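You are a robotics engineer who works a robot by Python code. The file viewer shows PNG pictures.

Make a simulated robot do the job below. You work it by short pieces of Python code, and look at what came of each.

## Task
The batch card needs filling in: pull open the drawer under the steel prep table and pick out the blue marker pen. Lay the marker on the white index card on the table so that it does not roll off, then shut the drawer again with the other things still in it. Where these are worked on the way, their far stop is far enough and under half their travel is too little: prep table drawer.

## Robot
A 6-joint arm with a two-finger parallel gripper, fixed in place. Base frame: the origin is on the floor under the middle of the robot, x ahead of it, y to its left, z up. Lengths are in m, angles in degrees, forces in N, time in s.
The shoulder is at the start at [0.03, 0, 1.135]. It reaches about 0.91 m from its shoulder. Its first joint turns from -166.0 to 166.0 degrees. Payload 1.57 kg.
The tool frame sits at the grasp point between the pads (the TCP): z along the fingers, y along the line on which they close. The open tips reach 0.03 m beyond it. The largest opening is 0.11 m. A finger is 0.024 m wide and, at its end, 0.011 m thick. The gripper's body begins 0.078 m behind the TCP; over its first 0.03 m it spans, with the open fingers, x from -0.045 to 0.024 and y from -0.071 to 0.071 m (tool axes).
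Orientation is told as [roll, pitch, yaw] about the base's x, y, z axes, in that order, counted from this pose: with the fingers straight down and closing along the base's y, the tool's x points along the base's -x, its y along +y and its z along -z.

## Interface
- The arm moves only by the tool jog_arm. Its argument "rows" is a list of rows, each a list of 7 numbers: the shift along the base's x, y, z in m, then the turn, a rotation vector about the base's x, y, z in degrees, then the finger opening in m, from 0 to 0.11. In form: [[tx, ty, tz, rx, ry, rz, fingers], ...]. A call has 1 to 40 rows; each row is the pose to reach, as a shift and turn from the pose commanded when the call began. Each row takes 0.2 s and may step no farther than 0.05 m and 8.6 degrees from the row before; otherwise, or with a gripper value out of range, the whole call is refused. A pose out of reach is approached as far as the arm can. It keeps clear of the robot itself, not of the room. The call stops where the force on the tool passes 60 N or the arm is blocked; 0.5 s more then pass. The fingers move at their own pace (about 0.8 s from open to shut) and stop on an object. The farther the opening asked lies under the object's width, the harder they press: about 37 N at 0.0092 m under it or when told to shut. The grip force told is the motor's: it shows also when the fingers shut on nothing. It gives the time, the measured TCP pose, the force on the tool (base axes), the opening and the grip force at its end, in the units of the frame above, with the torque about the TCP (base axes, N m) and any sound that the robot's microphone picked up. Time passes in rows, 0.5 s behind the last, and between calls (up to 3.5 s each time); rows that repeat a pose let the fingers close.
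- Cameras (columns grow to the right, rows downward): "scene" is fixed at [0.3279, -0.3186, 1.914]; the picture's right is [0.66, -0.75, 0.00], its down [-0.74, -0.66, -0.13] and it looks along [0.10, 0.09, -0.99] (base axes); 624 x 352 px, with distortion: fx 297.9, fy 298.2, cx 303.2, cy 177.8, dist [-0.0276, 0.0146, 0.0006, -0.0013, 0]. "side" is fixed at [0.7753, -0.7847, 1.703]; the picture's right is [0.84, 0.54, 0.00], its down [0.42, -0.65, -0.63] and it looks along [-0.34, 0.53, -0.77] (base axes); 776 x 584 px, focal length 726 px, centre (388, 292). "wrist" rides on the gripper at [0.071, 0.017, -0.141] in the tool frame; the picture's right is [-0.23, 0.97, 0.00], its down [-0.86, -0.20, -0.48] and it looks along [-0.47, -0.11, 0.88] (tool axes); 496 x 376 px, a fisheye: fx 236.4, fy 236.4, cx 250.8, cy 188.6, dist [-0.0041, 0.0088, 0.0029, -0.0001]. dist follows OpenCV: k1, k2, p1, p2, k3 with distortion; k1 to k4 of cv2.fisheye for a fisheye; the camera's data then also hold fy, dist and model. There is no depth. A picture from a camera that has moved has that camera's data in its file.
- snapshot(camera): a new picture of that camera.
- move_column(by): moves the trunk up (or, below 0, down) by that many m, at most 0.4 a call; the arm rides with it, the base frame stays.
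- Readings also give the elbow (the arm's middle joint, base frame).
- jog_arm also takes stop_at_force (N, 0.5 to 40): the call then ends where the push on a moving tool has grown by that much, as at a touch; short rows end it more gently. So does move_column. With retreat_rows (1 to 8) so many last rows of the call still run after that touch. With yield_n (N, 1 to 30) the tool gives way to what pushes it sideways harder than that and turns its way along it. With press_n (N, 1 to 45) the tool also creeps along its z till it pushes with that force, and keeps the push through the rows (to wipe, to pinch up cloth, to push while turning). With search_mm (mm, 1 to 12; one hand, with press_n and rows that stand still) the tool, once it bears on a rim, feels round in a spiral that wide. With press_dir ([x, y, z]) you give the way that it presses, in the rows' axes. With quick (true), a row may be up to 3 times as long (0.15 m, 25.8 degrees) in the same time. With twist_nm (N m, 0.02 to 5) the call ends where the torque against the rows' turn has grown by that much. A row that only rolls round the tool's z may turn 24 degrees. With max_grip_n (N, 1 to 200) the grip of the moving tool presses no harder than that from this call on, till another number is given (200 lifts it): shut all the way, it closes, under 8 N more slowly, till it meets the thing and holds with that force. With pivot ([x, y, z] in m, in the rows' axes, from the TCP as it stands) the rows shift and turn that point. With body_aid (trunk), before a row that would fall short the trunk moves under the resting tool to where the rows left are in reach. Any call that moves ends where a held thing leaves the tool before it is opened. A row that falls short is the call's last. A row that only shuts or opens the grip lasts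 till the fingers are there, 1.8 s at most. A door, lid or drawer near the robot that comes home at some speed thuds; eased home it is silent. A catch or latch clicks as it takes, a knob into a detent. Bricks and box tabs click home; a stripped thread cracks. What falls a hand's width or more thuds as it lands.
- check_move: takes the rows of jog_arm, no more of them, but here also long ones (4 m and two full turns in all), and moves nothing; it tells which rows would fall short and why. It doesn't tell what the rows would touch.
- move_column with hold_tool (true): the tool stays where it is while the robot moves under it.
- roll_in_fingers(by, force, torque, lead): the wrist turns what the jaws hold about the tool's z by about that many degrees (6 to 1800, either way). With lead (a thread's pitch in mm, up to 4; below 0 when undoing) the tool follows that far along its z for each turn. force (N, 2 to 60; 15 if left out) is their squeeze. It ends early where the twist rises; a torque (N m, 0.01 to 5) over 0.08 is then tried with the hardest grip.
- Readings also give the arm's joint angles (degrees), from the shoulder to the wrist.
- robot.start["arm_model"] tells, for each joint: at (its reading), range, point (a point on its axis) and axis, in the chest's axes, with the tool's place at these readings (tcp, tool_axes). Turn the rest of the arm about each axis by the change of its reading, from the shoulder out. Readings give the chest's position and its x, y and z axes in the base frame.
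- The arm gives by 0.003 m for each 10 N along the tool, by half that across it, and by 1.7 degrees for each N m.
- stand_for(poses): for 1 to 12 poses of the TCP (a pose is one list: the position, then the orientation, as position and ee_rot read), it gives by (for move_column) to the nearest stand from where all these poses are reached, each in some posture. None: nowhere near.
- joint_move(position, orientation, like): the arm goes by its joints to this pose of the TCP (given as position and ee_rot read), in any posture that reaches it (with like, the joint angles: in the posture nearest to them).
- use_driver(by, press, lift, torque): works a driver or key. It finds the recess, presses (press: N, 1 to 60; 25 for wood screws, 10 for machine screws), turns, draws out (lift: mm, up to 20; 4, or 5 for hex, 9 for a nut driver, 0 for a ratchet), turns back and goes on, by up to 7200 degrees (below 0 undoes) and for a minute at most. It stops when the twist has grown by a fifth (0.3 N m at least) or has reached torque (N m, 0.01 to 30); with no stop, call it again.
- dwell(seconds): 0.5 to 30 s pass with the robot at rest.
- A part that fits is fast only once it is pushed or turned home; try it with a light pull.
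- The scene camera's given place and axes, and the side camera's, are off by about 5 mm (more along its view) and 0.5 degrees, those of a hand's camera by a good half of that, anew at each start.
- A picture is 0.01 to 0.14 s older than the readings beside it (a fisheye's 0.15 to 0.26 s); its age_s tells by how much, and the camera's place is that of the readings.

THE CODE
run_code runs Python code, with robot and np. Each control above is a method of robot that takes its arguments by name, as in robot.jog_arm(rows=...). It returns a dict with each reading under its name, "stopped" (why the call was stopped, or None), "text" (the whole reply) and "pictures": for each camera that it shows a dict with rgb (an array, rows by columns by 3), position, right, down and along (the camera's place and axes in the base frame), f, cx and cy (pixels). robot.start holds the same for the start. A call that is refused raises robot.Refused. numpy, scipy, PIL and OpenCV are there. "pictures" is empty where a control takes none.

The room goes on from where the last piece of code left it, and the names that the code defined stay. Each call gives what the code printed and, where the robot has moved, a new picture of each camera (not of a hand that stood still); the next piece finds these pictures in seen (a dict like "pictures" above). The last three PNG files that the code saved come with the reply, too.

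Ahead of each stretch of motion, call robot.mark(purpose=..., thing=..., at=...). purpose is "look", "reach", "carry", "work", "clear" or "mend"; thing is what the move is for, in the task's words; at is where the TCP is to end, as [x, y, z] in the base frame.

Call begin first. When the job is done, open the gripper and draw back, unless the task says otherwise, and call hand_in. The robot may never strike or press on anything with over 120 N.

Request:
begin()

```text
The code runs in /workdir/runs/start0.
t: 0.0
position: [0.5338, -0.0668, 1.1294]
ee_rot: [-0.1, 0.0, 0.0]
force: [0.4, 0.1, -0.6]
ft_torque: [0.01, 0.01, 0.0]
finger_gap: 0.11
gripper_force: 0.0
joint angles: [7.6, 27.9, 0.0, 77.3, -26.2, 89.0, -33.8]
elbow: [0.2217, -0.0234, 1.4225]
trunk travel left (down, up): [-0.128, 0.462]
chest position: [-0.0004, 0.0008, 1.135]
chest axes: [[1.0, 0.0, 0.0], [0.0, 1.0, 0.0], [0.0, 0.0, 1.0]]
at 0 s; pictures: scene, wrist, side
```

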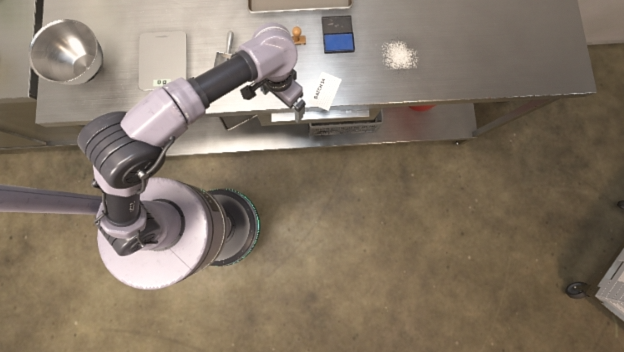

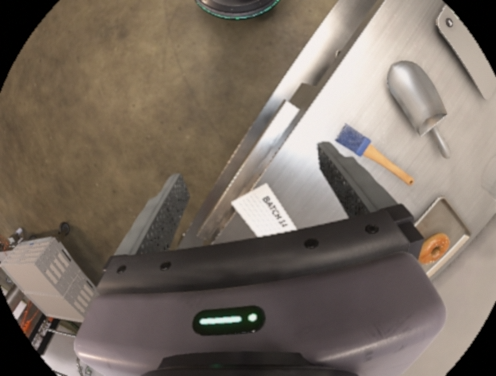

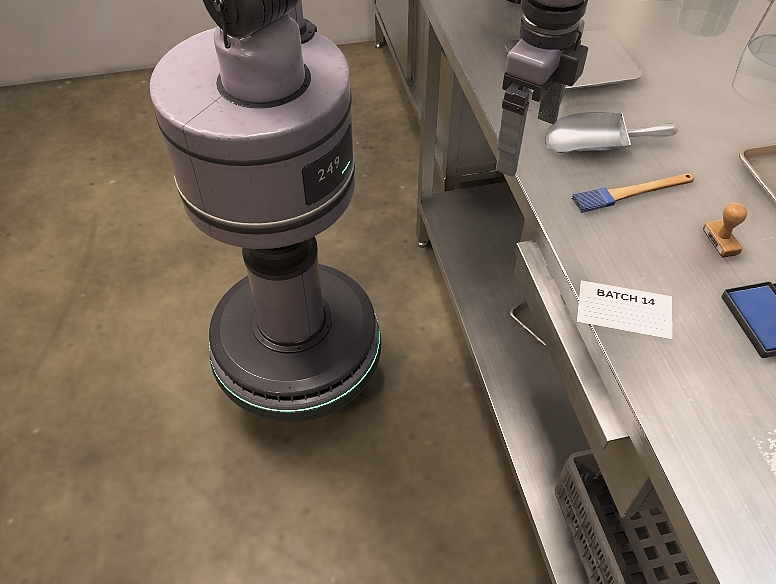

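```python
import cv2, json
from PIL import Image
S=robot.start
print(S.keys())
print(S['arm_model'])
for k,p in S['pictures'].items():
    print(k,{a:(b if a!='rgb' else b.shape) for a,b in p.items()})
def crop(p,box,s,name):
    im=Image.fromarray(p['rgb']).crop(box); im=im.resize((im.width*s,im.height*s),Image.BICUBIC); im.save(name)
P=S['pictures']
crop(P['scene'],(200,20,460,180),5,'a.png')
crop(P['side'],(470,200,776,584),3,'b.png')
crop(P['wrist'],(150,0,400,270),4,'c.png')
```

```text
dict_keys(['stopped', 'text', 't', 'position', 'ee_rot', 'force', 'ft_torque', 'finger_gap', 'gripper_force', 'joint angles', 'elbow', 'trunk travel left (down, up)', 'chest position', 'chest axes', 'pictures', 'arm_model'])
{'at': [7.58, 27.92, 0.0, 77.32, -26.18, 89.03, -33.76], 'range': [[-164.0, 164.0], [-84.0, 118.0], [0.0, 0.0], [2.0, 147.0], [-164.0, 164.0], [-164.0, 164.0], [-172.0, 172.0]], 'point': [[0.03, 0.0, -0.1619], [0.03, 0.0, 0.0], [0.0778, -0.0064, 0.091], [0.2213, -0.0255, 0.2862], [0.3277, -0.0396, 0.2947], [0.5338, -0.0671, 0.2381], [0.5338, -0.0671, 0.1681]], 'axis': [[0.0, 0.0, -1.0], [0.132, 0.9913, 0.0], [0.0, 0.0, 0.0], [0.132, 0.9913, 0.0], [0.9564, -0.1273, -0.2629], [0.4814, 0.7199, -0.5001], [0.0, 0.0001, -1.0]], 'slides': [False, False, False, False, False, False, False], 'tcp': [0.5338, -0.0671, -0.0049], 'tool_axes': [[-1.0, 0.0001, 0.0], [0.0001, 1.0, 0.0001], [0.0, 0.0001, -1.0]]}
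scene {'position': array([ 0.3279, -0.3186,  1.914 ]), 'right': array([ 0.6618, -0.7497,  0.    ]), 'down': array([-0.7429, -0.6558, -0.134 ]), 'along': array([ 0.1004,  0.0887, -0.991 ]), 'f': 297.9, 'cx': 303.2, 'cy': 177.8, 'fy': 298.2, 'dist': array([-0.0276,  0.0146,  0.0006, -0.0013,  0.    ]), 'model': 'radial', 'age_s': 0.054, 'rgb': (352, 624, 3)}
wrist {'position': array([ 0.4631, -0.0506,  1.27  ]), 'right': array([ 0.2265,  0.974 , -0.0011]), 'down': array([ 0.8563, -0.1987,  0.4768]), 'along': array([ 0.4641, -0.109 , -0.8791]), 'f': 236.4, 'cx': 250.8, 'cy': 188.6, 'fy': 236.4, 'dist': array([-0.0041,  0.0088,  0.0029, -0.0001]), 'model': 'fisheye', 'age_s': 0.234, 'rgb': (376, 496, 3)}
side {'position': array([ 0.7753, -0.7847,  1.703 ]), 'right': array([0.8415, 0.5403, 0.    ]), 'down': array([ 0.418 , -0.6511, -0.6335]), 'along': array([-0.3422,  0.5331, -0.7738]), 'f': 725.9, 'cx': 388.0, 'cy': 292.0, 'age_s': 0.057, 'rgb': (584, 776, 3)}
at 0 s; pictures: a.png, b.png, c.png
```

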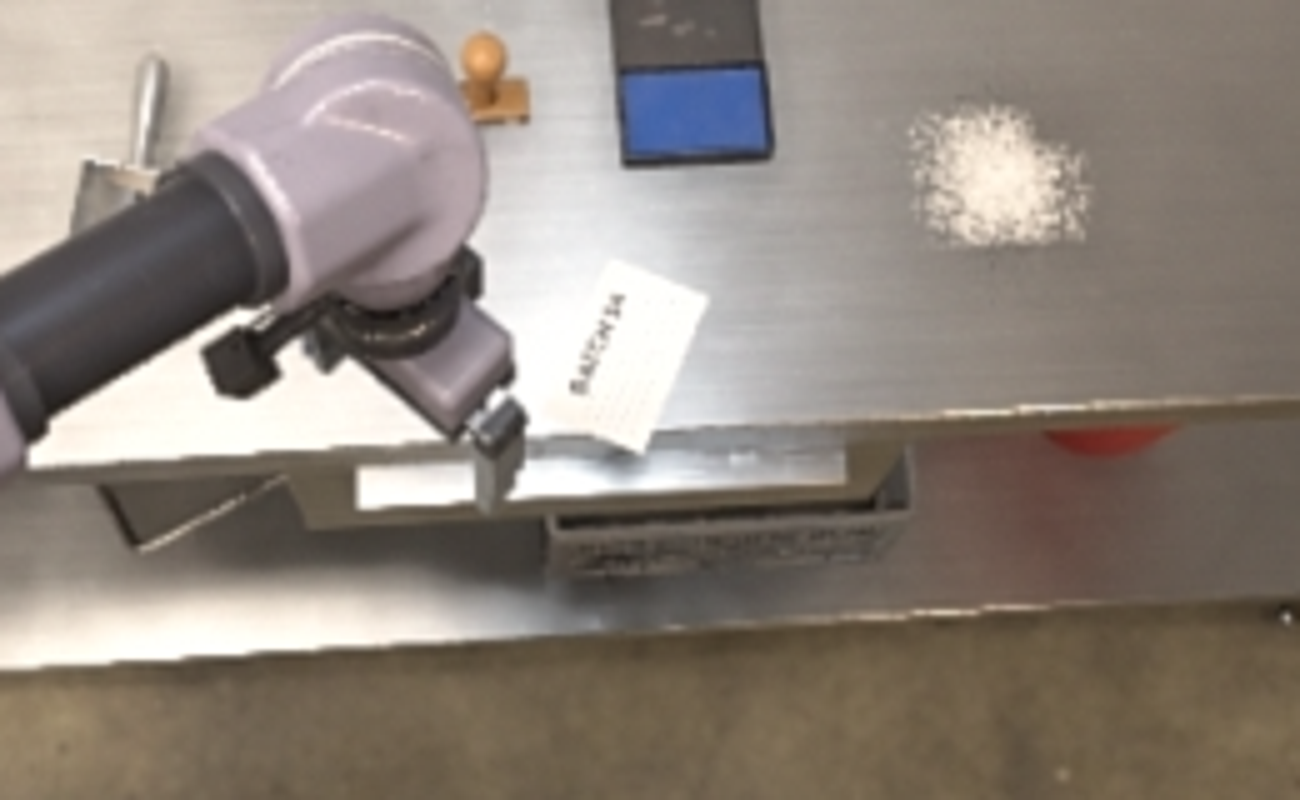

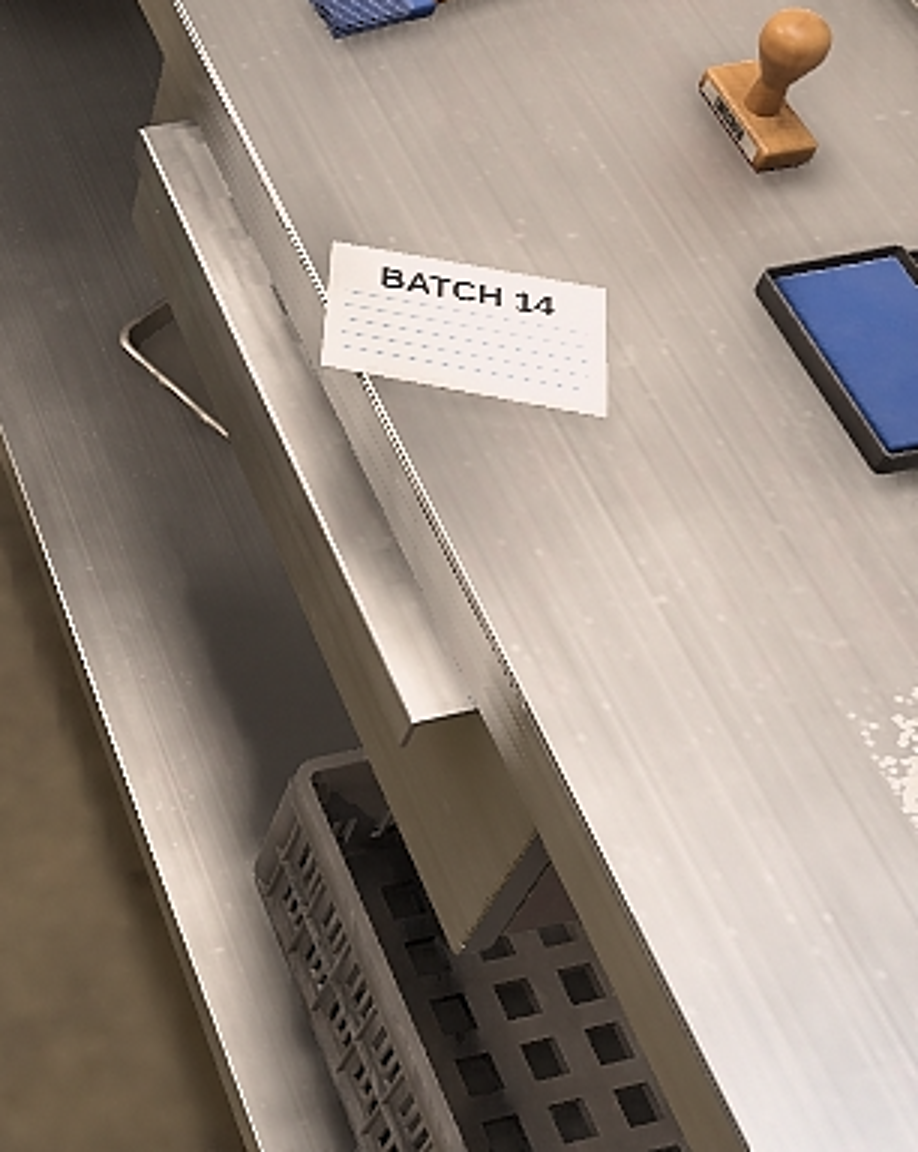

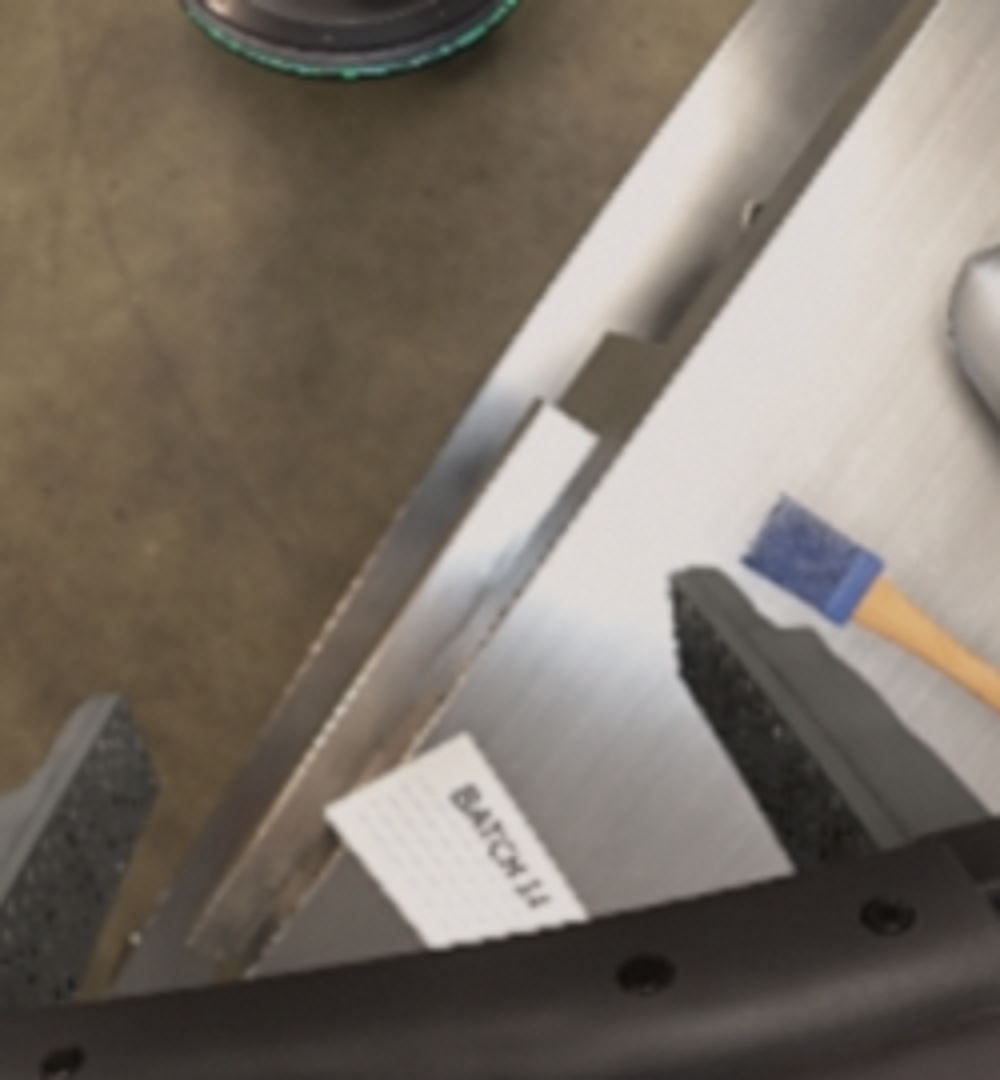

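```python
def ray(p,u,v):
    K=np.array([[p['f'],0,p['cx']],[0,p.get('fy',p['f']),p['cy']],[0,0,1.]])
    pt=np.array([[[u,v]]],float)
    if p.get('model')=='fisheye': n=cv2.fisheye.undistortPoints(pt,K,np.array(p['dist'],float))[0,0]
    elif 'dist' in p: n=cv2.undistortPoints(pt,K,np.array(p['dist'],float))[0,0]
    else: n=np.array([(u-p['cx'])/p['f'],(v-p['cy'])/p['f']])
    d=np.array(p['right'])*n[0]+np.array(p['down'])*n[1]+np.array(p['along'])
    return np.array(p['position'],float),d/np.linalg.norm(d)
def proj(p,X):
    X=np.atleast_2d(np.array(X,float))-np.array(p['position'])
    c=np.stack([X@p['right'],X@p['down'],X@p['along']],1)
    K=np.array([[p['f'],0,p['cx']],[0,p.get('fy',p['f']),p['cy']],[0,0,1.]])
    if p.get('model')=='fisheye': return cv2.fisheye.projectPoints(c[:,None,:],np.zeros(3),np.zeros(3),K,np.array(p['dist'],float))[0][:,0]
    return cv2.projectPoints(c,np.zeros(3),np.zeros(3),K,np.array(p.get('dist',np.zeros(5)),float))[0][:,0]
def tri(*obs):
    A=np.zeros((3,3));b=np.zeros(3);R=[]
    for p,u,v in obs:
        o,d=ray(p,u,v);M=np.eye(3)-np.outer(d,d);A+=M;b+=M@o;R.append((o,M))
    X=np.linalg.solve(A,b)
    return X.round(4),[round(float(np.linalg.norm(M@(X-o))),4) for o,M in R]
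def onz(p,u,v,z):
    o,d=ray(p,u,v);return (o+d*(z-o[2])/d[2]).round(4)
def A(x,y):return (P['scene'],200+x/5-.5+.1,20+y/5-.5+.1)
def B(x,y):return (P['side'],470+x/3-.5+.17,200+y/3-.5+.17)
def C(x,y):return (P['wrist'],150+x/4-.5+.12,y/4-.5+.12)
print('card BL',tri(A(640,455),B(321,366),C(324,811)))
print('card TL',tri(B(333,241),C(467,732)))
print('card TR',tri(A(613,259),B(606,289)))
print('card BR',tri(A(710,297),B(607,416)))
print('pull L front',tri(A(357,508),B(141,128),C(542,401)))
print('pull R front',tri(A(845,483),B(413,724),C(192,940)))
print('pull L back',tri(B(192,122),C(598,437)))
print('drawer bottom L',tri(A(307,529),C(610,332)),tri(A(307,529),B(135,210),C(610,332)))
print('drawer bottom R',tri(A(870,500),B(461,953)))
print('stamp',tri(A(484,55),B(795,42)))
print('brush',tri(B(335,37),C(745,560)))
```

```text
card BL (array([ 0.6696, -0.137 ,  0.9063]), [0.0039, 0.0026, 0.0043])
card TL (array([ 0.6461, -0.0679,  0.9091]), [0.0023, 0.0023])
card TR (array([ 0.7645, -0.0245,  0.9059]), [0.0008, 0.0008])
card BR (array([ 0.7892, -0.0954,  0.9052]), [0.0006, 0.0006])
pull L front (array([ 0.5189, -0.001 ,  0.8557]), [0.0068, 0.0022, 0.0066])
pull R front (array([ 0.7733, -0.2524,  0.849 ]), [0.0027, 0.0006, 0.0029])
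pull L back (array([0.5421, 0.0153, 0.8579]), [0.0031, 0.0031])
drawer bottom L (array([0.5042, 0.0603, 0.7234]), [0.0079, 0.0079]) (array([0.5043, 0.0612, 0.7185]), [0.0077, 0.0011, 0.0082])
drawer bottom R (array([ 0.8348, -0.2676,  0.7071]), [0.0032, 0.0032])
stamp (array([0.7929, 0.1236, 0.9621]), [0.0032, 0.0032])
brush (array([0.5925, 0.0592, 0.9121]), [0.0026, 0.0026])
at 0 s; pictures: none, as the robot has not moved
```

```python
zt=0.905
for nm,pts in {'side edge':[B(178,0),B(324,300),B(362,374),B(522,690),B(751,1150)],'scene edge':[A(28,466),A(330,449),A(900,417),A(1300,398)],'wrist edge':[C(940,0),C(660,395),C(415,750),C(245,975)]}.items():
    X=np.array([onz(*q,zt) for q in pts]);print(nm,X, np.degrees(np.arctan2(*(X[-1]-X[0])[[1,0]])))
for z in (0.845,0.85,0.855):
    print(z,[onz(*q,z) for q in [B(141,128),B(413,724),B(476,711),B(192,122)]])
    print(z,[onz(*q,z) for q in [C(542,401),C(192,940),C(598,437)]])
    print(z,[onz(*q,z) for q in [A(357,508),A(845,483),A(357,466),A(845,445)]])
crop(P['side'],(570,400,680,530),9,'a.png')
crop(P['side'],(495,220,575,310),10,'b.png')
crop(P['wrist'],(255,65,335,145),10,'c.png')
```

```text
side edge [[ 0.5083  0.0451  0.905 ]
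 [ 0.6547 -0.1023  0.905 ]
 [ 0.6867 -0.1333  0.905 ]
 [ 0.8052 -0.2492  0.905 ]
 [ 0.9385 -0.3816  0.905 ]] -44.76597722823398
scene edge [[ 0.3747  0.1845  0.905 ]
 [ 0.5249  0.0325  0.905 ]
 [ 0.8109 -0.2546  0.905 ]
 [ 1.0138 -0.4605  0.905 ]] -45.263252644145716
wrist edge [[ 0.3699  0.1899  0.905 ]
 [ 0.5232  0.0366  0.905 ]
 [ 0.6539 -0.0908  0.905 ]
 [ 0.763  -0.2059  0.905 ]] -45.196093295313894
0.845 [array([0.515 , 0.0063, 0.845 ]), array([ 0.7733, -0.2505,  0.845 ]), array([ 0.7941, -0.2297,  0.845 ]), array([0.5362, 0.0252, 0.845 ])]
0.845 [array([ 0.5262, -0.0031,  0.845 ]), array([ 0.7797, -0.254 ,  0.845 ]), array([0.5474, 0.0191, 0.845 ])]
0.845 [array([0.5161, 0.0074, 0.845 ]), array([ 0.7721, -0.2526,  0.845 ]), array([0.5402, 0.0293, 0.845 ]), array([ 0.795 , -0.2337,  0.845 ])]
0.85 [array([0.5165, 0.0017, 0.85  ]), array([ 0.7733, -0.2536,  0.85  ]), array([ 0.794 , -0.2329,  0.85  ]), array([0.5376, 0.0205, 0.85  ])]
0.85 [array([ 0.5255, -0.0036,  0.85  ]), array([ 0.776 , -0.2516,  0.85  ]), array([0.5464, 0.0182, 0.85  ])]
0.85 [array([0.5153, 0.0059, 0.85  ]), array([ 0.77  , -0.2529,  0.85  ]), array([0.5392, 0.0277, 0.85  ]), array([ 0.7928, -0.2341,  0.85  ])]
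0.855 [array([ 0.518 , -0.0029,  0.855 ]), array([ 0.7733, -0.2568,  0.855 ]), array([ 0.7939, -0.2361,  0.855 ]), array([0.539 , 0.0158, 0.855 ])]
0.855 [array([ 0.5248, -0.0042,  0.855 ]), array([ 0.7723, -0.2492,  0.855 ]), array([0.5454, 0.0174, 0.855 ])]
0.855 [array([0.5144, 0.0043, 0.855 ]), array([ 0.7679, -0.2533,  0.855 ]), array([0.5382, 0.0261, 0.855 ]), array([ 0.7906, -0.2345,  0.855 ])]
at 0 s; pictures: a.png, b.png, c.png
```

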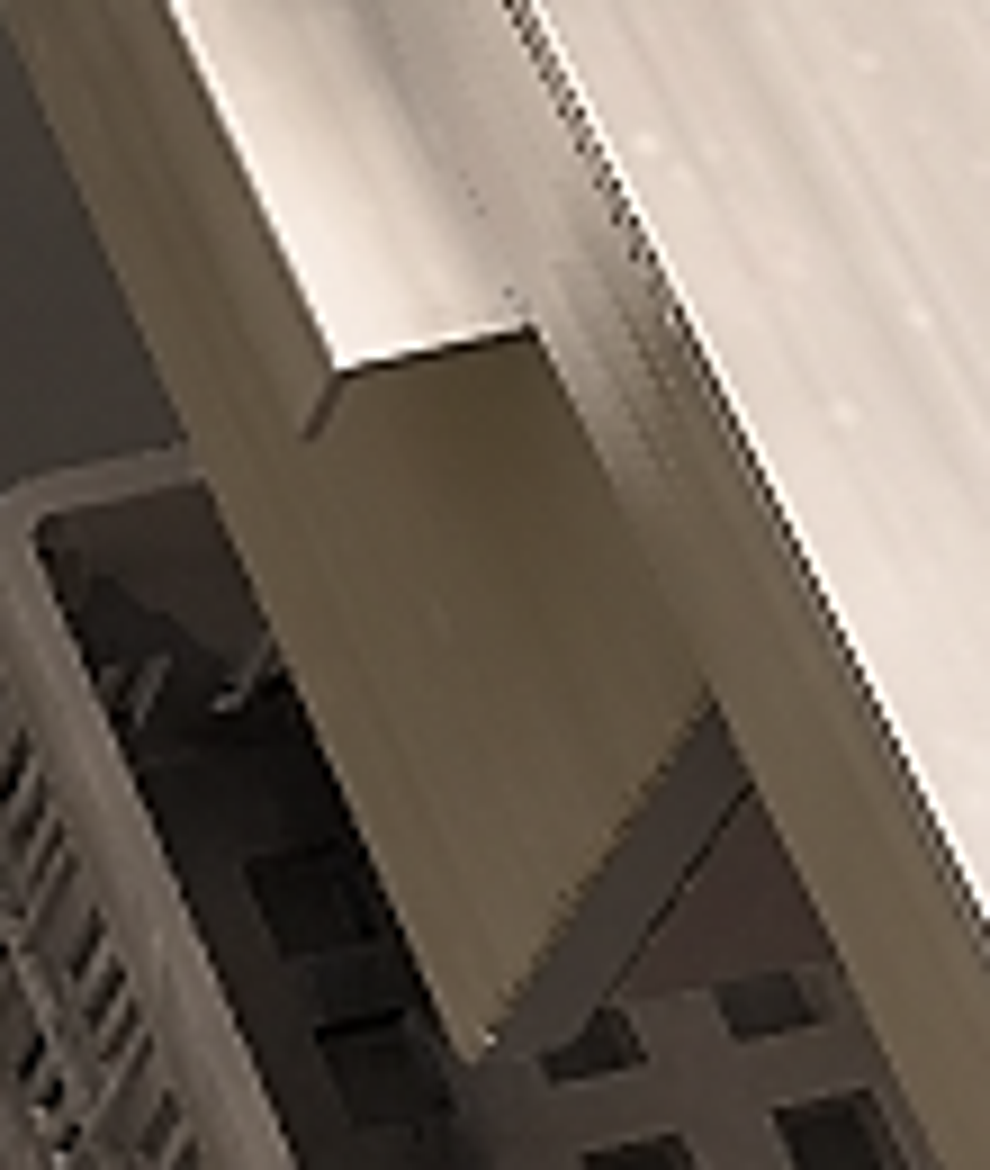

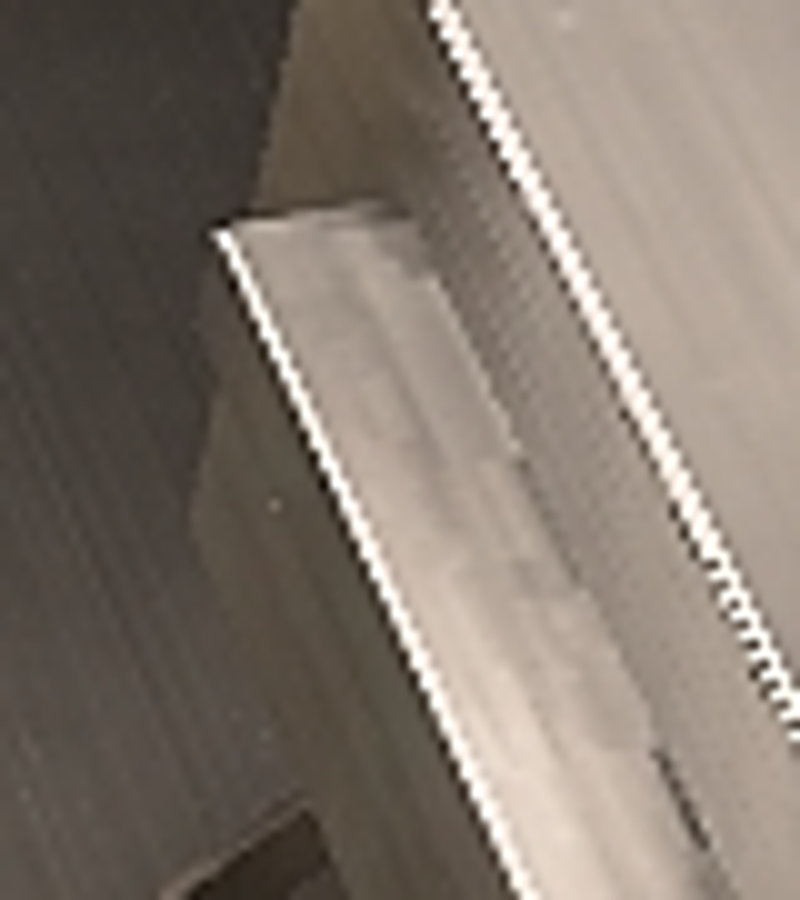

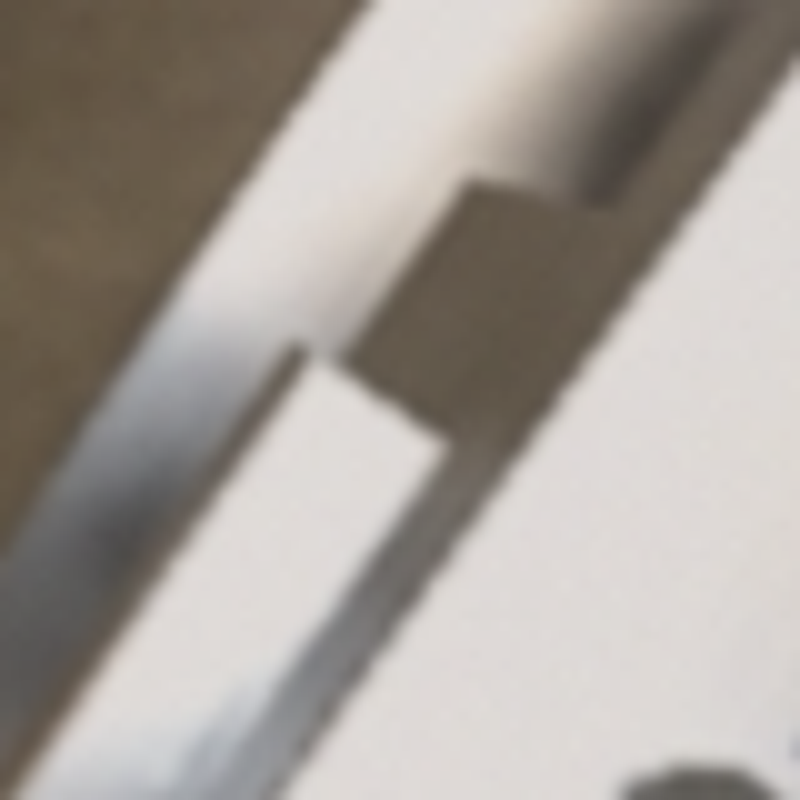

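```python
from scipy.spatial.transform import Rotation as Rot, Slerp
from scipy.optimize import least_squares
from scipy.interpolate import CubicSpline, PchipInterpolator
th=np.radians(-44.9)
U=np.array([np.cos(th),np.sin(th),0]);N=np.array([-np.sin(th),np.cos(th),0]);Z=np.array([0,0,1.])
def W(u,n,z):return u*U+n*N+z*Z
def T(X):X=np.array(X);return np.array([X@U,X@N,X@Z]).round(4)
def onn(p,u,v,n):
    o,d=ray(p,u,v);return T(o+d*(n-o@N)/(d@N))
a=T(onz(P['side'],570+340/9-.5,400+372/9-.5,0.85));print('corner',a,'lip bottom',onn(P['side'],570+305/9-.5,400+440/9-.5,a[1]),'back',T(onz(P['side'],570+530/9-.5,400+323/9-.5,0.85)))
R0=np.diag([-1.,1,-1])
def Rof(e):return Rot.from_euler('xyz',e,degrees=True).as_matrix()@R0
def Eof(R):return Rot.from_matrix(R@R0.T).as_euler('xyz',degrees=True)
def rv(ax,deg):return Rot.from_rotvec(np.array(ax)*np.radians(deg)).as_matrix()
M=S['arm_model']
def fk(q,chest=np.array([0,0,1.135])):
    R=np.eye(3);t=np.zeros(3);pts=[]
    for i in range(7):
        ax=np.array(M['axis'][i]);p=np.array(M['point'][i]);pts.append(R@p+t+chest)
        if np.linalg.norm(ax)<.5:continue
        r=rv(ax/np.linalg.norm(ax),q[i]-M['at'][i]);t=t+R@(p-r@p);R=R@r
    return R@np.array(M['tcp'])+t+chest,R@np.array(M['tool_axes']).T,pts
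def ik(p,R,q0,chest=np.array([0,0,1.135])):
    idx=[0,1,3,4,5,6]
    def f(x):
        q=np.zeros(7);q[idx]=x;pp,RR,_=fk(q,chest)
        return np.r_[(pp-p)*100,Rot.from_matrix(RR@R.T).as_rotvec()*20]
    s=least_squares(f,np.array(q0)[idx]);q=np.zeros(7);q[idx]=s.x
    return q,np.linalg.norm(s.fun)
cur={'p':np.array(S['position']),'R':Rof(S['ee_rot']),'g':0.11,'q':np.array(S['joint angles'])}
def plan(wps,vmax=0.04,wmax=7.5,nmin=3):
    # smooth path from the commanded pose through waypoints (p,R,g), eased at both ends
    ps=[cur['p']]+[np.array(w[0]) for w in wps];Rs=[cur['R']]+[w[1] for w in wps];gs=[cur['g']]+[w[2] for w in wps]
    d=[max(np.linalg.norm(ps[i+1]-ps[i])/vmax,np.degrees(Rot.from_matrix(Rs[i+1]@Rs[i].T).magnitude())/wmax,1e-3) for i in range(len(wps))]
    s=np.r_[0,np.cumsum(d)]
    rvs=np.array([Rot.from_matrix(R@cur['R'].T).as_rotvec(degrees=True) for R in Rs])
    Bm=np.array([U,N,Z])
    fp=PchipInterpolator(s,(np.array(ps)-ps[0])@Bm.T);fr=PchipInterpolator(s,rvs);fg=PchipInterpolator(s,gs)
    n=max(nmin,int(np.ceil(s[-1]))+2)
    while True:
        k=np.arange(1,n+1);w=np.minimum(1,np.minimum(k,n+1-k)/3.);ss=np.cumsum(w)/w.sum()*s[-1]
        rows=np.c_[fp(ss)@Bm,fr(ss),np.clip(fg(ss),0,0.11)]
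        full=np.r_[np.zeros((1,6)),rows[:,:6]]
        st=np.linalg.norm(np.diff(full[:,:3],axis=0),axis=1).max()
        rr=Rot.from_rotvec(full[:,3:],degrees=True);sr=np.degrees((rr[1:]*rr[:-1].inv()).magnitude()).max()
        if st<0.049 and sr<8.5:break
        n+=1
    return rows
def sim(rows,every=3):
    q=cur['q']
    for i,r in enumerate(rows):
        p=cur['p']+r[:3];R=Rot.from_rotvec(r[3:6],degrees=True).as_matrix()@cur['R']
        q,e=ik(p,R,q,cur.get('chest',np.array([0,0,1.135])))
        if i%every==0 or i==len(rows)-1:print(i,T(p),q.round(0),round(e,3),'wrist',T(fk(q,cur.get('chest',np.array([0,0,1.135])))[2][5]),round(r[6],3))
def go(rows,**kw):
    rows=np.array(rows);r=robot.jog_arm(rows=rows.round(5).tolist(),**kw)
    if r['stopped'] or 'yield_n' in kw or 'press_n' in kw:
        cur['p']=np.array(r['position']);cur['R']=Rof(r['ee_rot'])
    else:
        cur['p']=cur['p']+rows[-1,:3];cur['R']=Rot.from_rotvec(rows[-1,3:6],degrees=True).as_matrix()@cur['R']
    cur['g']=rows[-1,6];cur['q']=np.array(r['joint angles']);cur['chest']=np.array(r['chest position'])
    print(r['text']);print('stopped:',r['stopped'],'| TCP unz',T(r['position']),'cmd',T(cur['p']),'F unz',T(r['force']))
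    return r
Rdown=np.array([-U,N,-Z]).T
Rh=np.array([-U,Z,N]).T
print(np.linalg.det(Rh),Eof(Rh),Eof(Rdown))
rows=plan([(W(0.49,0.27,0.96),rv(U,58)@rv(Z,10)@Rdown,0.07),(W(0.52,0.295,0.84),Rh,0.056)])
sim(rows);print(robot.check_move(rows=rows.tolist())['text'])
rows2=plan([(W(0.52,0.358,0.84),Rh,0.056),(W(0.52,-0.05,0.84),Rh,0.056)])
sim(rows2);print(robot.check_move(rows=rows2.tolist())['text'])
```

```text
corner [0.7266 0.3661 0.85  ] lip bottom [0.7264 0.3661 0.8287] back [0.7251 0.3963 0.85  ]
1.0 [ 90.    0.  -44.9] [  0.    0.  -44.9]
0 [0.4277 0.3249 1.125 ] [  9.  27.   0.  80. -23.  86. -33.] 0.0 wrist [0.4283 0.3168 1.3678] 0.108
3 [0.4467 0.2954 1.0842] [ 20.  25.   0.  93.   2.  67. -34.] 0.0 wrist [0.4507 0.2198 1.3152] 0.095
6 [0.4675 0.2765 1.0292] [ 31.  30.   0. 103.  34.  58. -55.] 0.0 wrist [0.4698 0.1308 1.2237] 0.082
9 [0.4878 0.2701 0.9672] [ 39.  45.   0. 103.  55.  69. -81.] 0.0 wrist [0.4878 0.0689 1.1036] 0.071
12 [0.5074 0.2791 0.895 ] [ 42.  67.   0.  90.  60.  91. -98.] 0.0 wrist [0.5076 0.0435 0.9544] 0.061
15 [0.52  0.295 0.84 ] [  41.   87.    0.   71.   59.  108. -102.] 0.0 wrist [0.52  0.052 0.84 ] 0.056
every row is in reach
0 [0.428 0.331 1.121] [  9.  28.   0.  79. -23.  86. -34.] 0.0 wrist [0.4319 0.3209 1.3638] 0.108
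3 [0.4494 0.3415 1.0557] [ 18.  33.   0.  86.   8.  70. -42.] 0.0 wrist [0.4789 0.2499 1.2788] 0.096
6 [0.4717 0.3495 0.9874] [ 27.  44.   0.  91.  38.  67. -64.] 0.0 wrist [0.5113 0.1828 1.1597] 0.084
9 [0.4911 0.3544 0.9282] [ 32.  59.   0.  88.  56.  77. -84.] 0.0 wrist [0.5244 0.1399 1.0374] 0.072
12 [0.5064 0.3569 0.8816] [ 34.  73.   0.  80.  63.  91. -94.] 0.0 wrist [0.5253 0.1204 0.9339] 0.064
15 [0.5164 0.3579 0.851 ] [ 34.  83.   0.  72.  66. 100. -98.] 0.0 wrist [0.5219 0.1153 0.8648] 0.058
18 [0.52  0.358 0.84 ] [ 34.  87.   0.  68.  67. 103. -99.] 0.0 wrist [0.52  0.115 0.84 ] 0.056
21 [0.52   0.3315 0.84  ] [  37.   87.    0.   70.   64.  105. -100.] 0.0 wrist [0.52   0.0885 0.84  ] 0.056
24 [0.52   0.2601 0.84  ] [  45.   87.    0.   71.   54.  110. -103.] 0.0 wrist [0.52   0.0171 0.84  ] 0.056
27 [0.52   0.1571 0.84  ] [  57.   88.    0.   68.   40.  117. -105.] 0.0 wrist [ 0.52   -0.0859  0.84  ] 0.056
30 [0.52   0.0352 0.84  ] [  70.   93.    0.   53.   22.  130. -106.] 0.0 wrist [ 0.52   -0.2078  0.84  ] 0.056
33 [ 0.52 -0.05  0.84] [  77.  104.    0.   27.    5.  151. -108.] 0.0 wrist [ 0.52  -0.293  0.84 ] 0.056
every row is in reach
at 0 s; pictures: scene, wrist, side
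```

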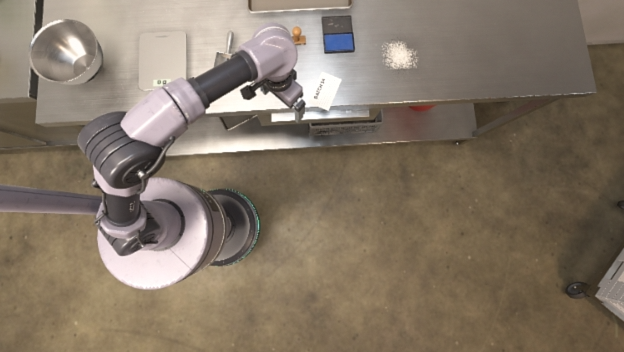

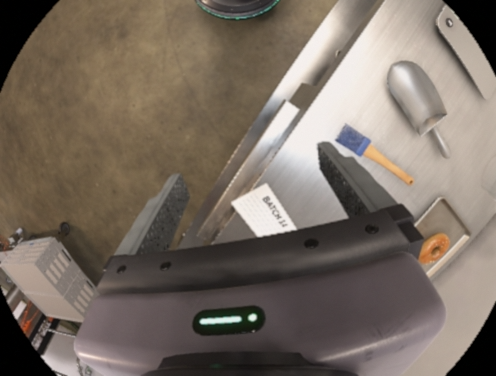

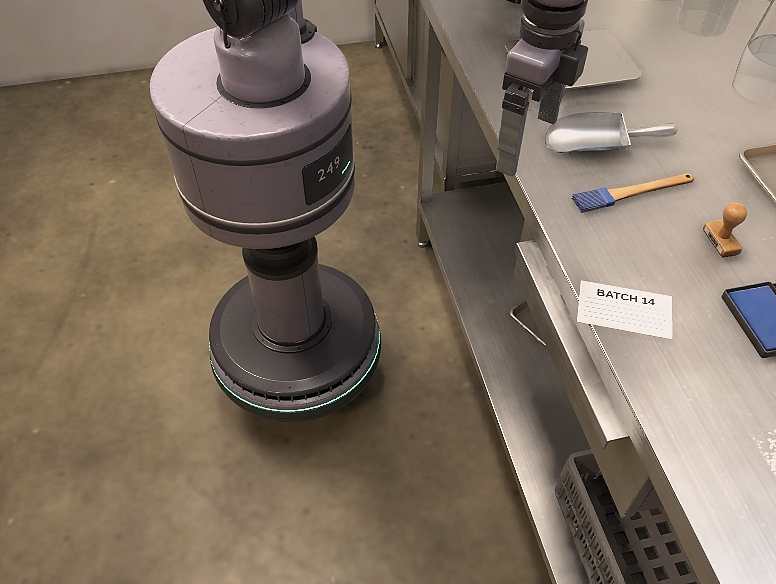

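```python
rows=plan([(W(0.475,0.285,0.96),rv(U,58)@rv(Z,14)@Rdown,0.07),(W(0.505,0.305,0.84),Rh,0.052)])
robot.mark(purpose='reach',thing='prep table drawer pull',at=W(0.505,0.357,0.84).tolist())
r=go(rows)
```

```text
t: 3.6
position: [0.5741, -0.1415, 0.8411]
ee_rot: [89.9, 0.0, -44.7]
force: [0.1, 0.4, -0.5]
ft_torque: [0.01, -0.01, 0.06]
finger_gap: 0.052
gripper_force: 0.0
joint angles: [40.0, 85.4, 0.0, 74.6, 60.3, 107.2, -104.1]
elbow: [0.293, -0.2237, 1.1254]
joints allow a turn about the tool's z of: [270.0, -60.0]
trunk travel left (down, up): [-0.128, 0.462]
chest position: [-0.0004, 0.0008, 1.135]
chest axes: [[1.0, 0.0, -0.0001], [0.0, 1.0, 0.0], [0.0001, 0.0, 1.0]]
stopped: None | TCP unz [0.5065 0.305  0.8411] cmd [0.505 0.305 0.84 ] F unz [-0.2115  0.3539 -0.5   ]
at 4 s; pictures: scene, wrist, side
```

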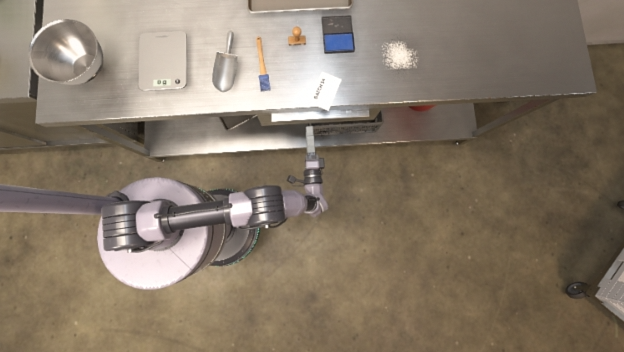

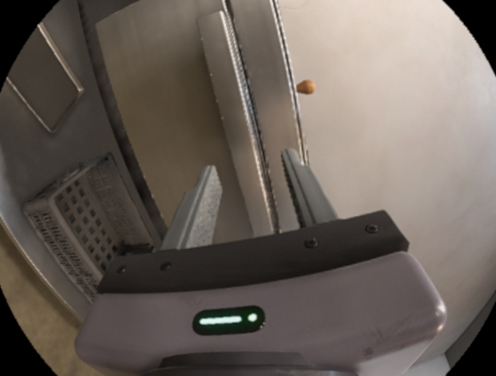

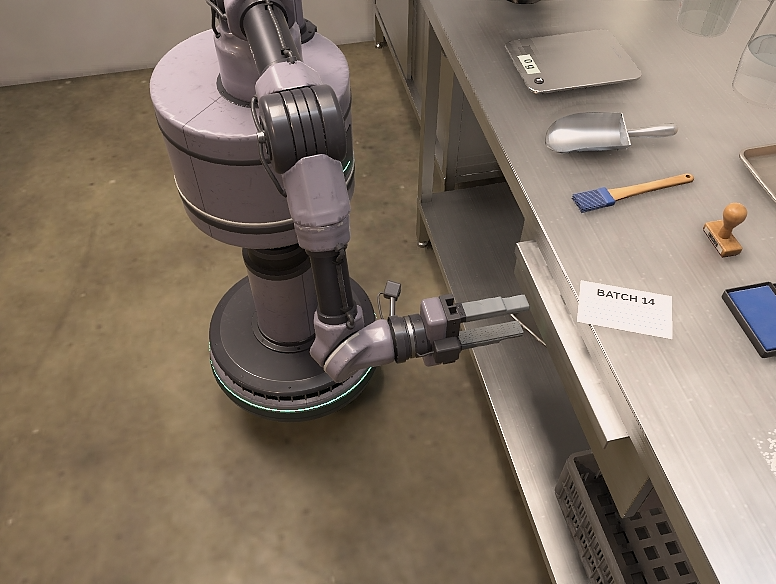

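```python
P1=dict(seen)
def overlay(p,box,s,name,lines=(),pts=()):
    im=np.array(Image.fromarray(p['rgb']).crop(box).resize(((box[2]-box[0])*s,(box[3]-box[1])*s),Image.BICUBIC))
    for a,b,c in lines:
        X=np.linspace(a,b,30);q=(proj(p,X)-box[:2]+.5)*s
        for x in q:cv2.circle(im,tuple(int(v) for v in x),1,c,-1)
    for a,c in pts:
        q=(proj(p,a)[0]-box[:2]+.5)*s;cv2.circle(im,tuple(int(v) for v in q),3,c,-1)
    Image.fromarray(im).save(name)
def px(p,box,s):return lambda x,y:(p,box[0]+(x+.5)/s-.5,box[1]+(y+.5)/s-.5)
L=[(W(0.365,0.367,0.85),W(0.726,0.367,0.85),(255,0,0)),(W(0.365,0.367,0.829),W(0.726,0.367,0.829),(0,255,0)),(W(0.3,0.393,0.905),W(0.8,0.393,0.905),(0,0,255))]
tp=[(W(0.5065+du,0.335,0.8411+dz),(255,255,0)) for du in(-.012,.012) for dz in (-.026,.026)]
overlay(P1['wrist'],(170,0,340,240),5,'a.png',L,tp)
overlay(P1['side'],(440,220,660,460),5,'b.png',L,tp)
overlay(P1['scene'],(250,60,400,170),7,'c.png',L,tp)
```

```text
at 4 s; pictures: a.png, b.png, c.png
```

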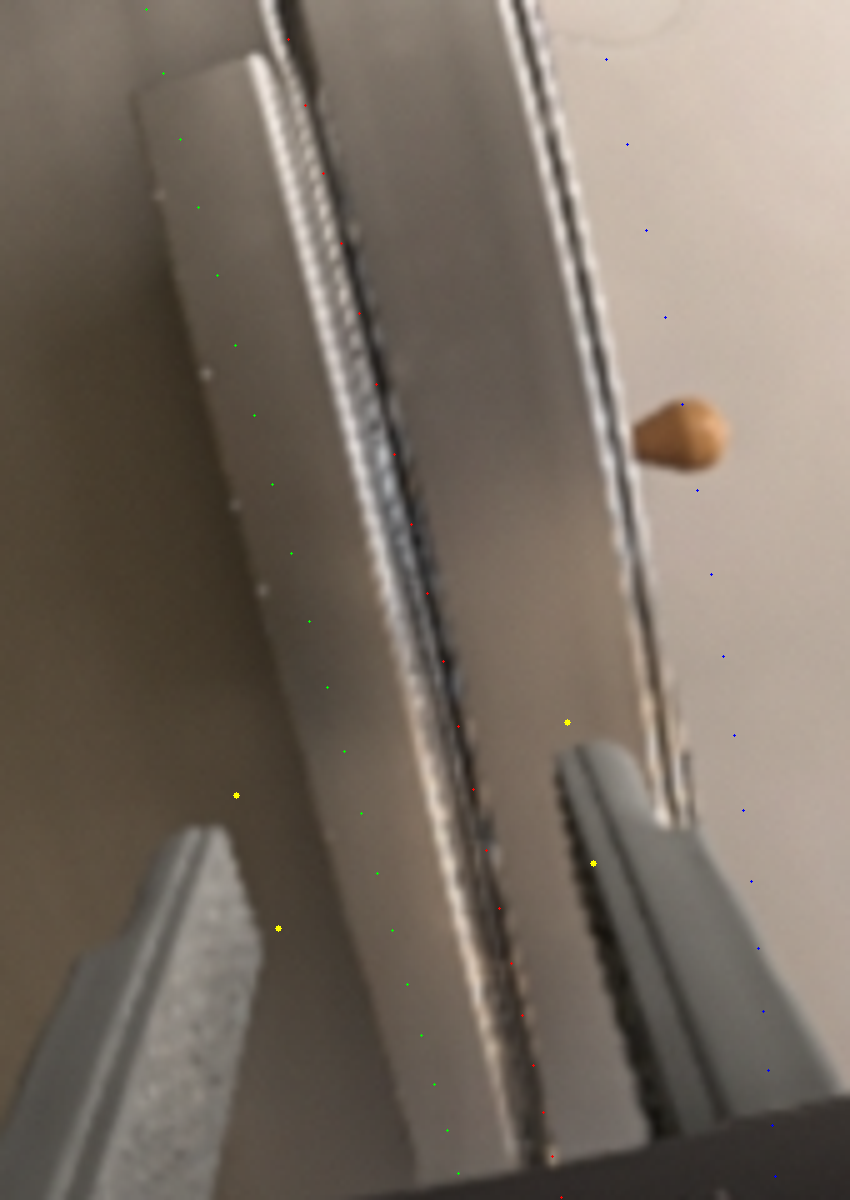

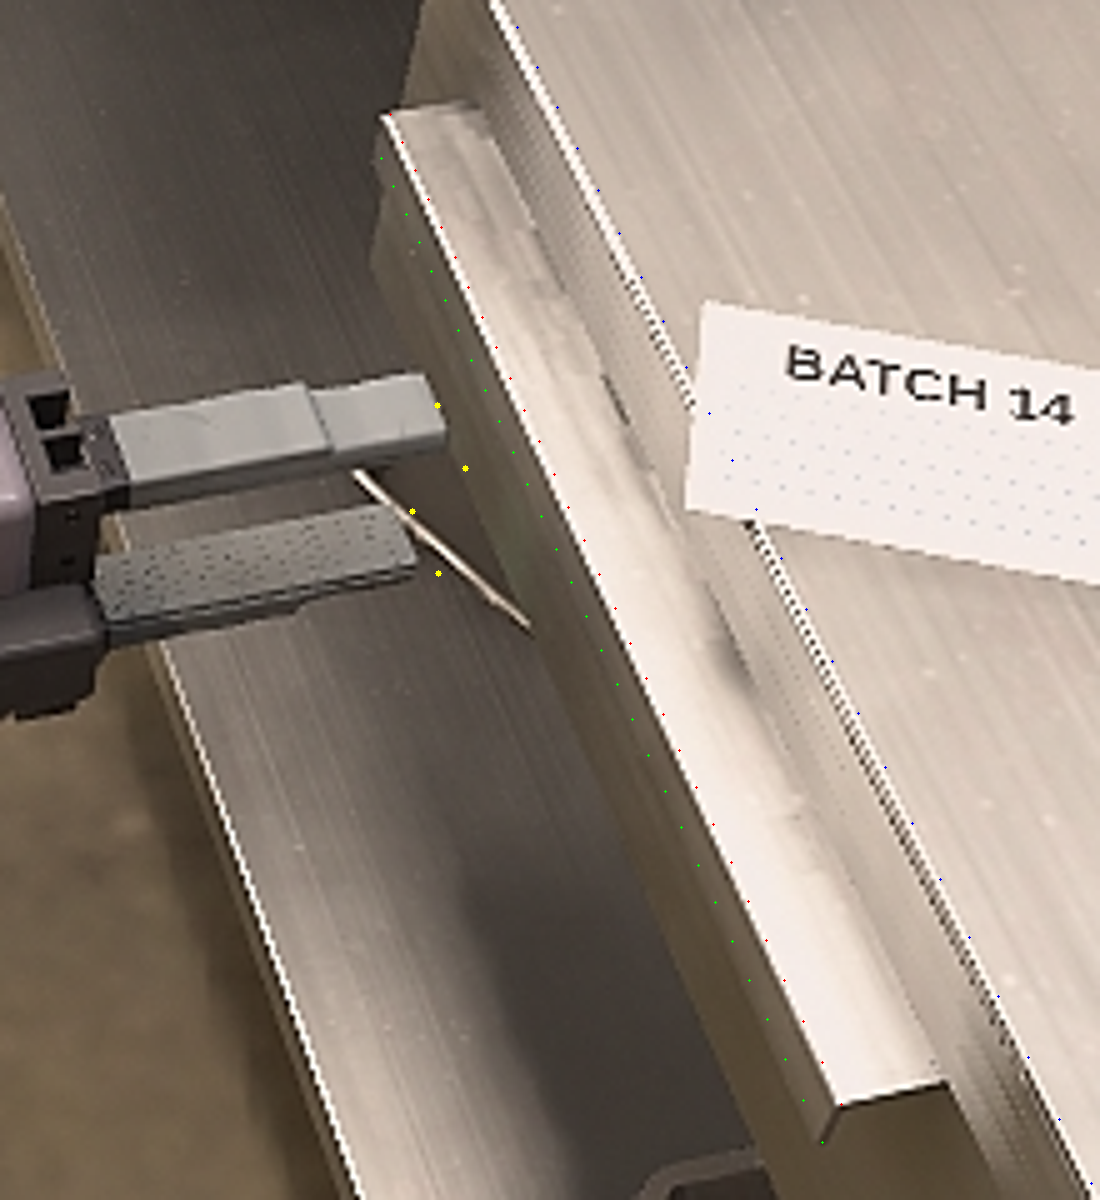

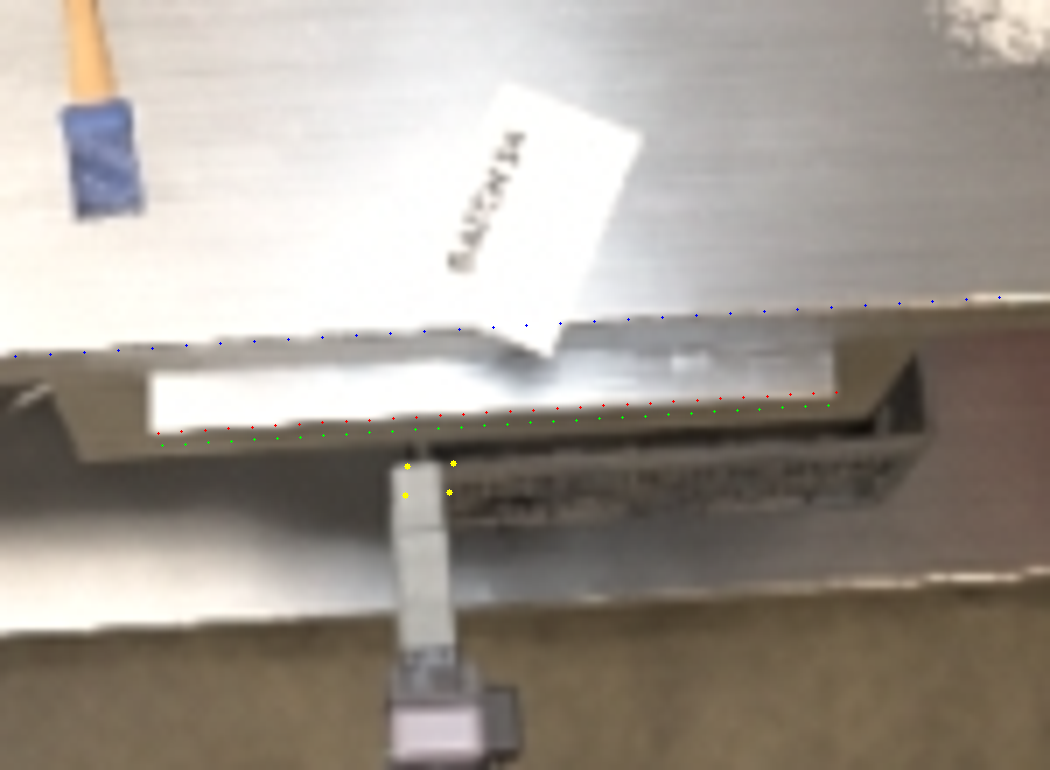

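```python
w1=px(P1['wrist'],(170,0),5);s1=px(P1['side'],(440,220),5);c1=px(P1['scene'],(250,60),7);w0=px(P['wrist'],(255,65),10)
def kind(p):return 'wrist' if p.get('model')=='fisheye' else ('scene' if 'dist' in p else 'side')
def corr(p,x):
    Rc=np.array([p['right'],p['down'],p['along']]).T;Rn=Rc@Rot.from_rotvec(x[3:]).as_matrix()
    q=dict(p);q['position']=np.array(p['position'])+Rc@x[:3];q['right'],q['down'],q['along']=Rn.T;return q
feats={'pullL':[c1(151,433),s1(384,116),w0(315,358),w1(257,55)],
'lipL':[w0(295,342),w1(133,95)],
'pullR':[c1(836,396),s1(840,1104),C(196,944)],
'stamp':[A(484,55),B(795,42),w1(692,434)],
'cBL':[c1(551,358),s1(686,509),C(324,811)],'cTL':[s1(705,301),C(467,732)],
'cTR':[c1(507,82),B(606,289)],'cBR':[c1(643,133),B(607,416)],
'dBL':[c1(82,461),s1(371,265),w0(470,177),(P1['wrist'],96,21)],'dBR':[A(870,500),B(461,953)]}
p1=np.array(r['position']);R1=Rof(r['ee_rot'])
def tl(x,y,z,p=p1,R=R1):return p+R@np.array([x,y,z])
known=[(tl(.011,-.026,.029),w1(222,828)),(tl(-.011,-.026,.029),w1(262,950)),(tl(.011,.026,.029),w1(557,757)),
(tl(.011,-.026,.029),s1(391,505)),(tl(-.011,-.026,.029),s1(416,560)),(tl(.011,.036,.029),s1(423,375)),(tl(-.011,.036,.029),s1(446,428)),
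(tl(0,.036,.029),c1(416,463))]
def ba():
    names=list(feats);X0=np.array([tri(*feats[k])[0] for k in names]).ravel()
    ks=['scene','side','wrist'];sig=np.array([[.005,.005,.008,.009,.009,.009]]*2+[[.003,.003,.004,.005,.005,.005]])
    def f(x):
        c=dict(zip(ks,x[:18].reshape(3,6)));X=x[18:].reshape(-1,3);e=[x[:18]/sig.ravel()]
        for k,Xi in zip(names,X):
            for p,u,v in feats[k]:e.append((proj(corr(p,c[kind(p)]),Xi)[0]-[u,v])/0.6)
        for Xi,(p,u,v) in known:e.append((proj(corr(p,c[kind(p)]),Xi)[0]-[u,v])/1.0)
        return np.concatenate(e)
    s=least_squares(f,np.r_[np.zeros(18),X0],loss='soft_l1')
    global CAL;CAL=dict(zip(ks,s.x[:18].reshape(3,6)))
    print({k:v.round(4) for k,v in CAL.items()},'rms',np.sqrt(np.mean(s.fun**2)).round(2),'max',abs(s.fun).max().round(2))
    out=dict(zip(names,s.x[18:].reshape(-1,3)))
    for k in out:print(k,T(out[k]))
    return out
F=ba()
def cc(p):return corr(p,CAL[kind(p)])
ww=px(cc(P1['wrist']),(170,0),5);n0=T(F['pullL'])[1]
print([onn(*ww(*q),n0) for q in [(262,60),(425,720),(517,1150),(133,95),(262,590),(415,1160)]])
print([onn(*ww(*q),n0+.026) for q in [(535,0),(650,550)]])
```

```text
{'scene': array([ 0.0018, -0.0011,  0.0144,  0.0044,  0.0058, -0.0029]), 'side': array([ 0.0019,  0.0041, -0.0057,  0.0014,  0.0022,  0.004 ]), 'wrist': array([ 0.0023, -0.0039, -0.0073, -0.0038, -0.0028,  0.0001])} rms 0.7 max 1.91
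pullL [0.3705 0.3702 0.8476]
lipL [0.3717 0.37   0.8254]
pullR [0.7312 0.3709 0.8472]
stamp [0.484  0.6461 0.9647]
cBL [0.5756 0.379  0.902 ]
cTL [0.5059 0.4129 0.9022]
cTR [0.5648 0.526  0.905 ]
cBR [0.6318 0.4937 0.9032]
dBL [0.3166 0.4023 0.711 ]
dBR [0.7865 0.4056 0.7058]
[array([0.3724, 0.3702, 0.848 ]), array([0.4964, 0.3702, 0.8471]), array([0.5991, 0.3702, 0.8451]), array([0.3719, 0.3702, 0.8254]), array([0.4654, 0.3702, 0.8243]), array([0.5966, 0.3702, 0.822 ])]
[array([0.3646, 0.3962, 0.8993]), array([0.4788, 0.3962, 0.8979])]
at 4 s; pictures: none, as the robot has not moved
```

```python
rows=plan([(W(0.505,0.359,0.8352),Rh,0.046)],vmax=0.015)
r=go(rows)
if not r['stopped'] and np.linalg.norm(r['force'])<4:
    r=go([[0,0,0,0,0,0,0.0]])
```

```text
t: 5.1
position: [0.6128, -0.1027, 0.8356]
ee_rot: [90.0, 0.1, -45.0]
force: [0.3, -0.1, -0.3]
ft_torque: [0.02, 0.03, -0.04]
finger_gap: 0.046
gripper_force: 0.0
joint angles: [33.7, 86.6, 0.0, 72.2, 68.0, 103.9, -101.7]
elbow: [0.3171, -0.1875, 1.1157]
joints allow a turn about the tool's z of: [270.0, -70.0]
trunk travel left (down, up): [-0.128, 0.462]
chest position: [-0.0003, 0.0009, 1.135]
chest axes: [[1.0, 0.0, -0.0001], [0.0, 1.0, -0.0001], [0.0001, 0.0001, 1.0]]
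stopped: None | TCP unz [0.5066 0.3598 0.8356] cmd [0.505  0.359  0.8352] F unz [ 0.2831  0.1409 -0.3   ]
t: 6.2
position: [0.6119, -0.1028, 0.8377]
ee_rot: [90.1, 0.1, -45.0]
force: [0.3, -0.7, 6.5]
mean force: [-0.37, 0.58, 3.73]
ft_torque: [-0.08, 0.12, 0.15]
finger_gap: 0.0238
gripper_force: 37.2
joint angles: [33.7, 86.5, 0.0, 72.4, 68.0, 104.0, -101.8]
elbow: [0.3185, -0.1925, 1.1207]
joints allow a turn about the tool's z of: [270.0, -70.0]
trunk travel left (down, up): [-0.128, 0.462]
chest position: [-0.0009, 0.0009, 1.135]
chest axes: [[1.0, 0.0, 0.0005], [0.0, 1.0, -0.0001], [-0.0005, 0.0001, 1.0]]
stopped: None | TCP unz [0.506  0.3591 0.8377] cmd [0.505  0.359  0.8352] F unz [ 0.7066 -0.2841  6.5   ]
at 6 s; pictures: scene, wrist, side
```

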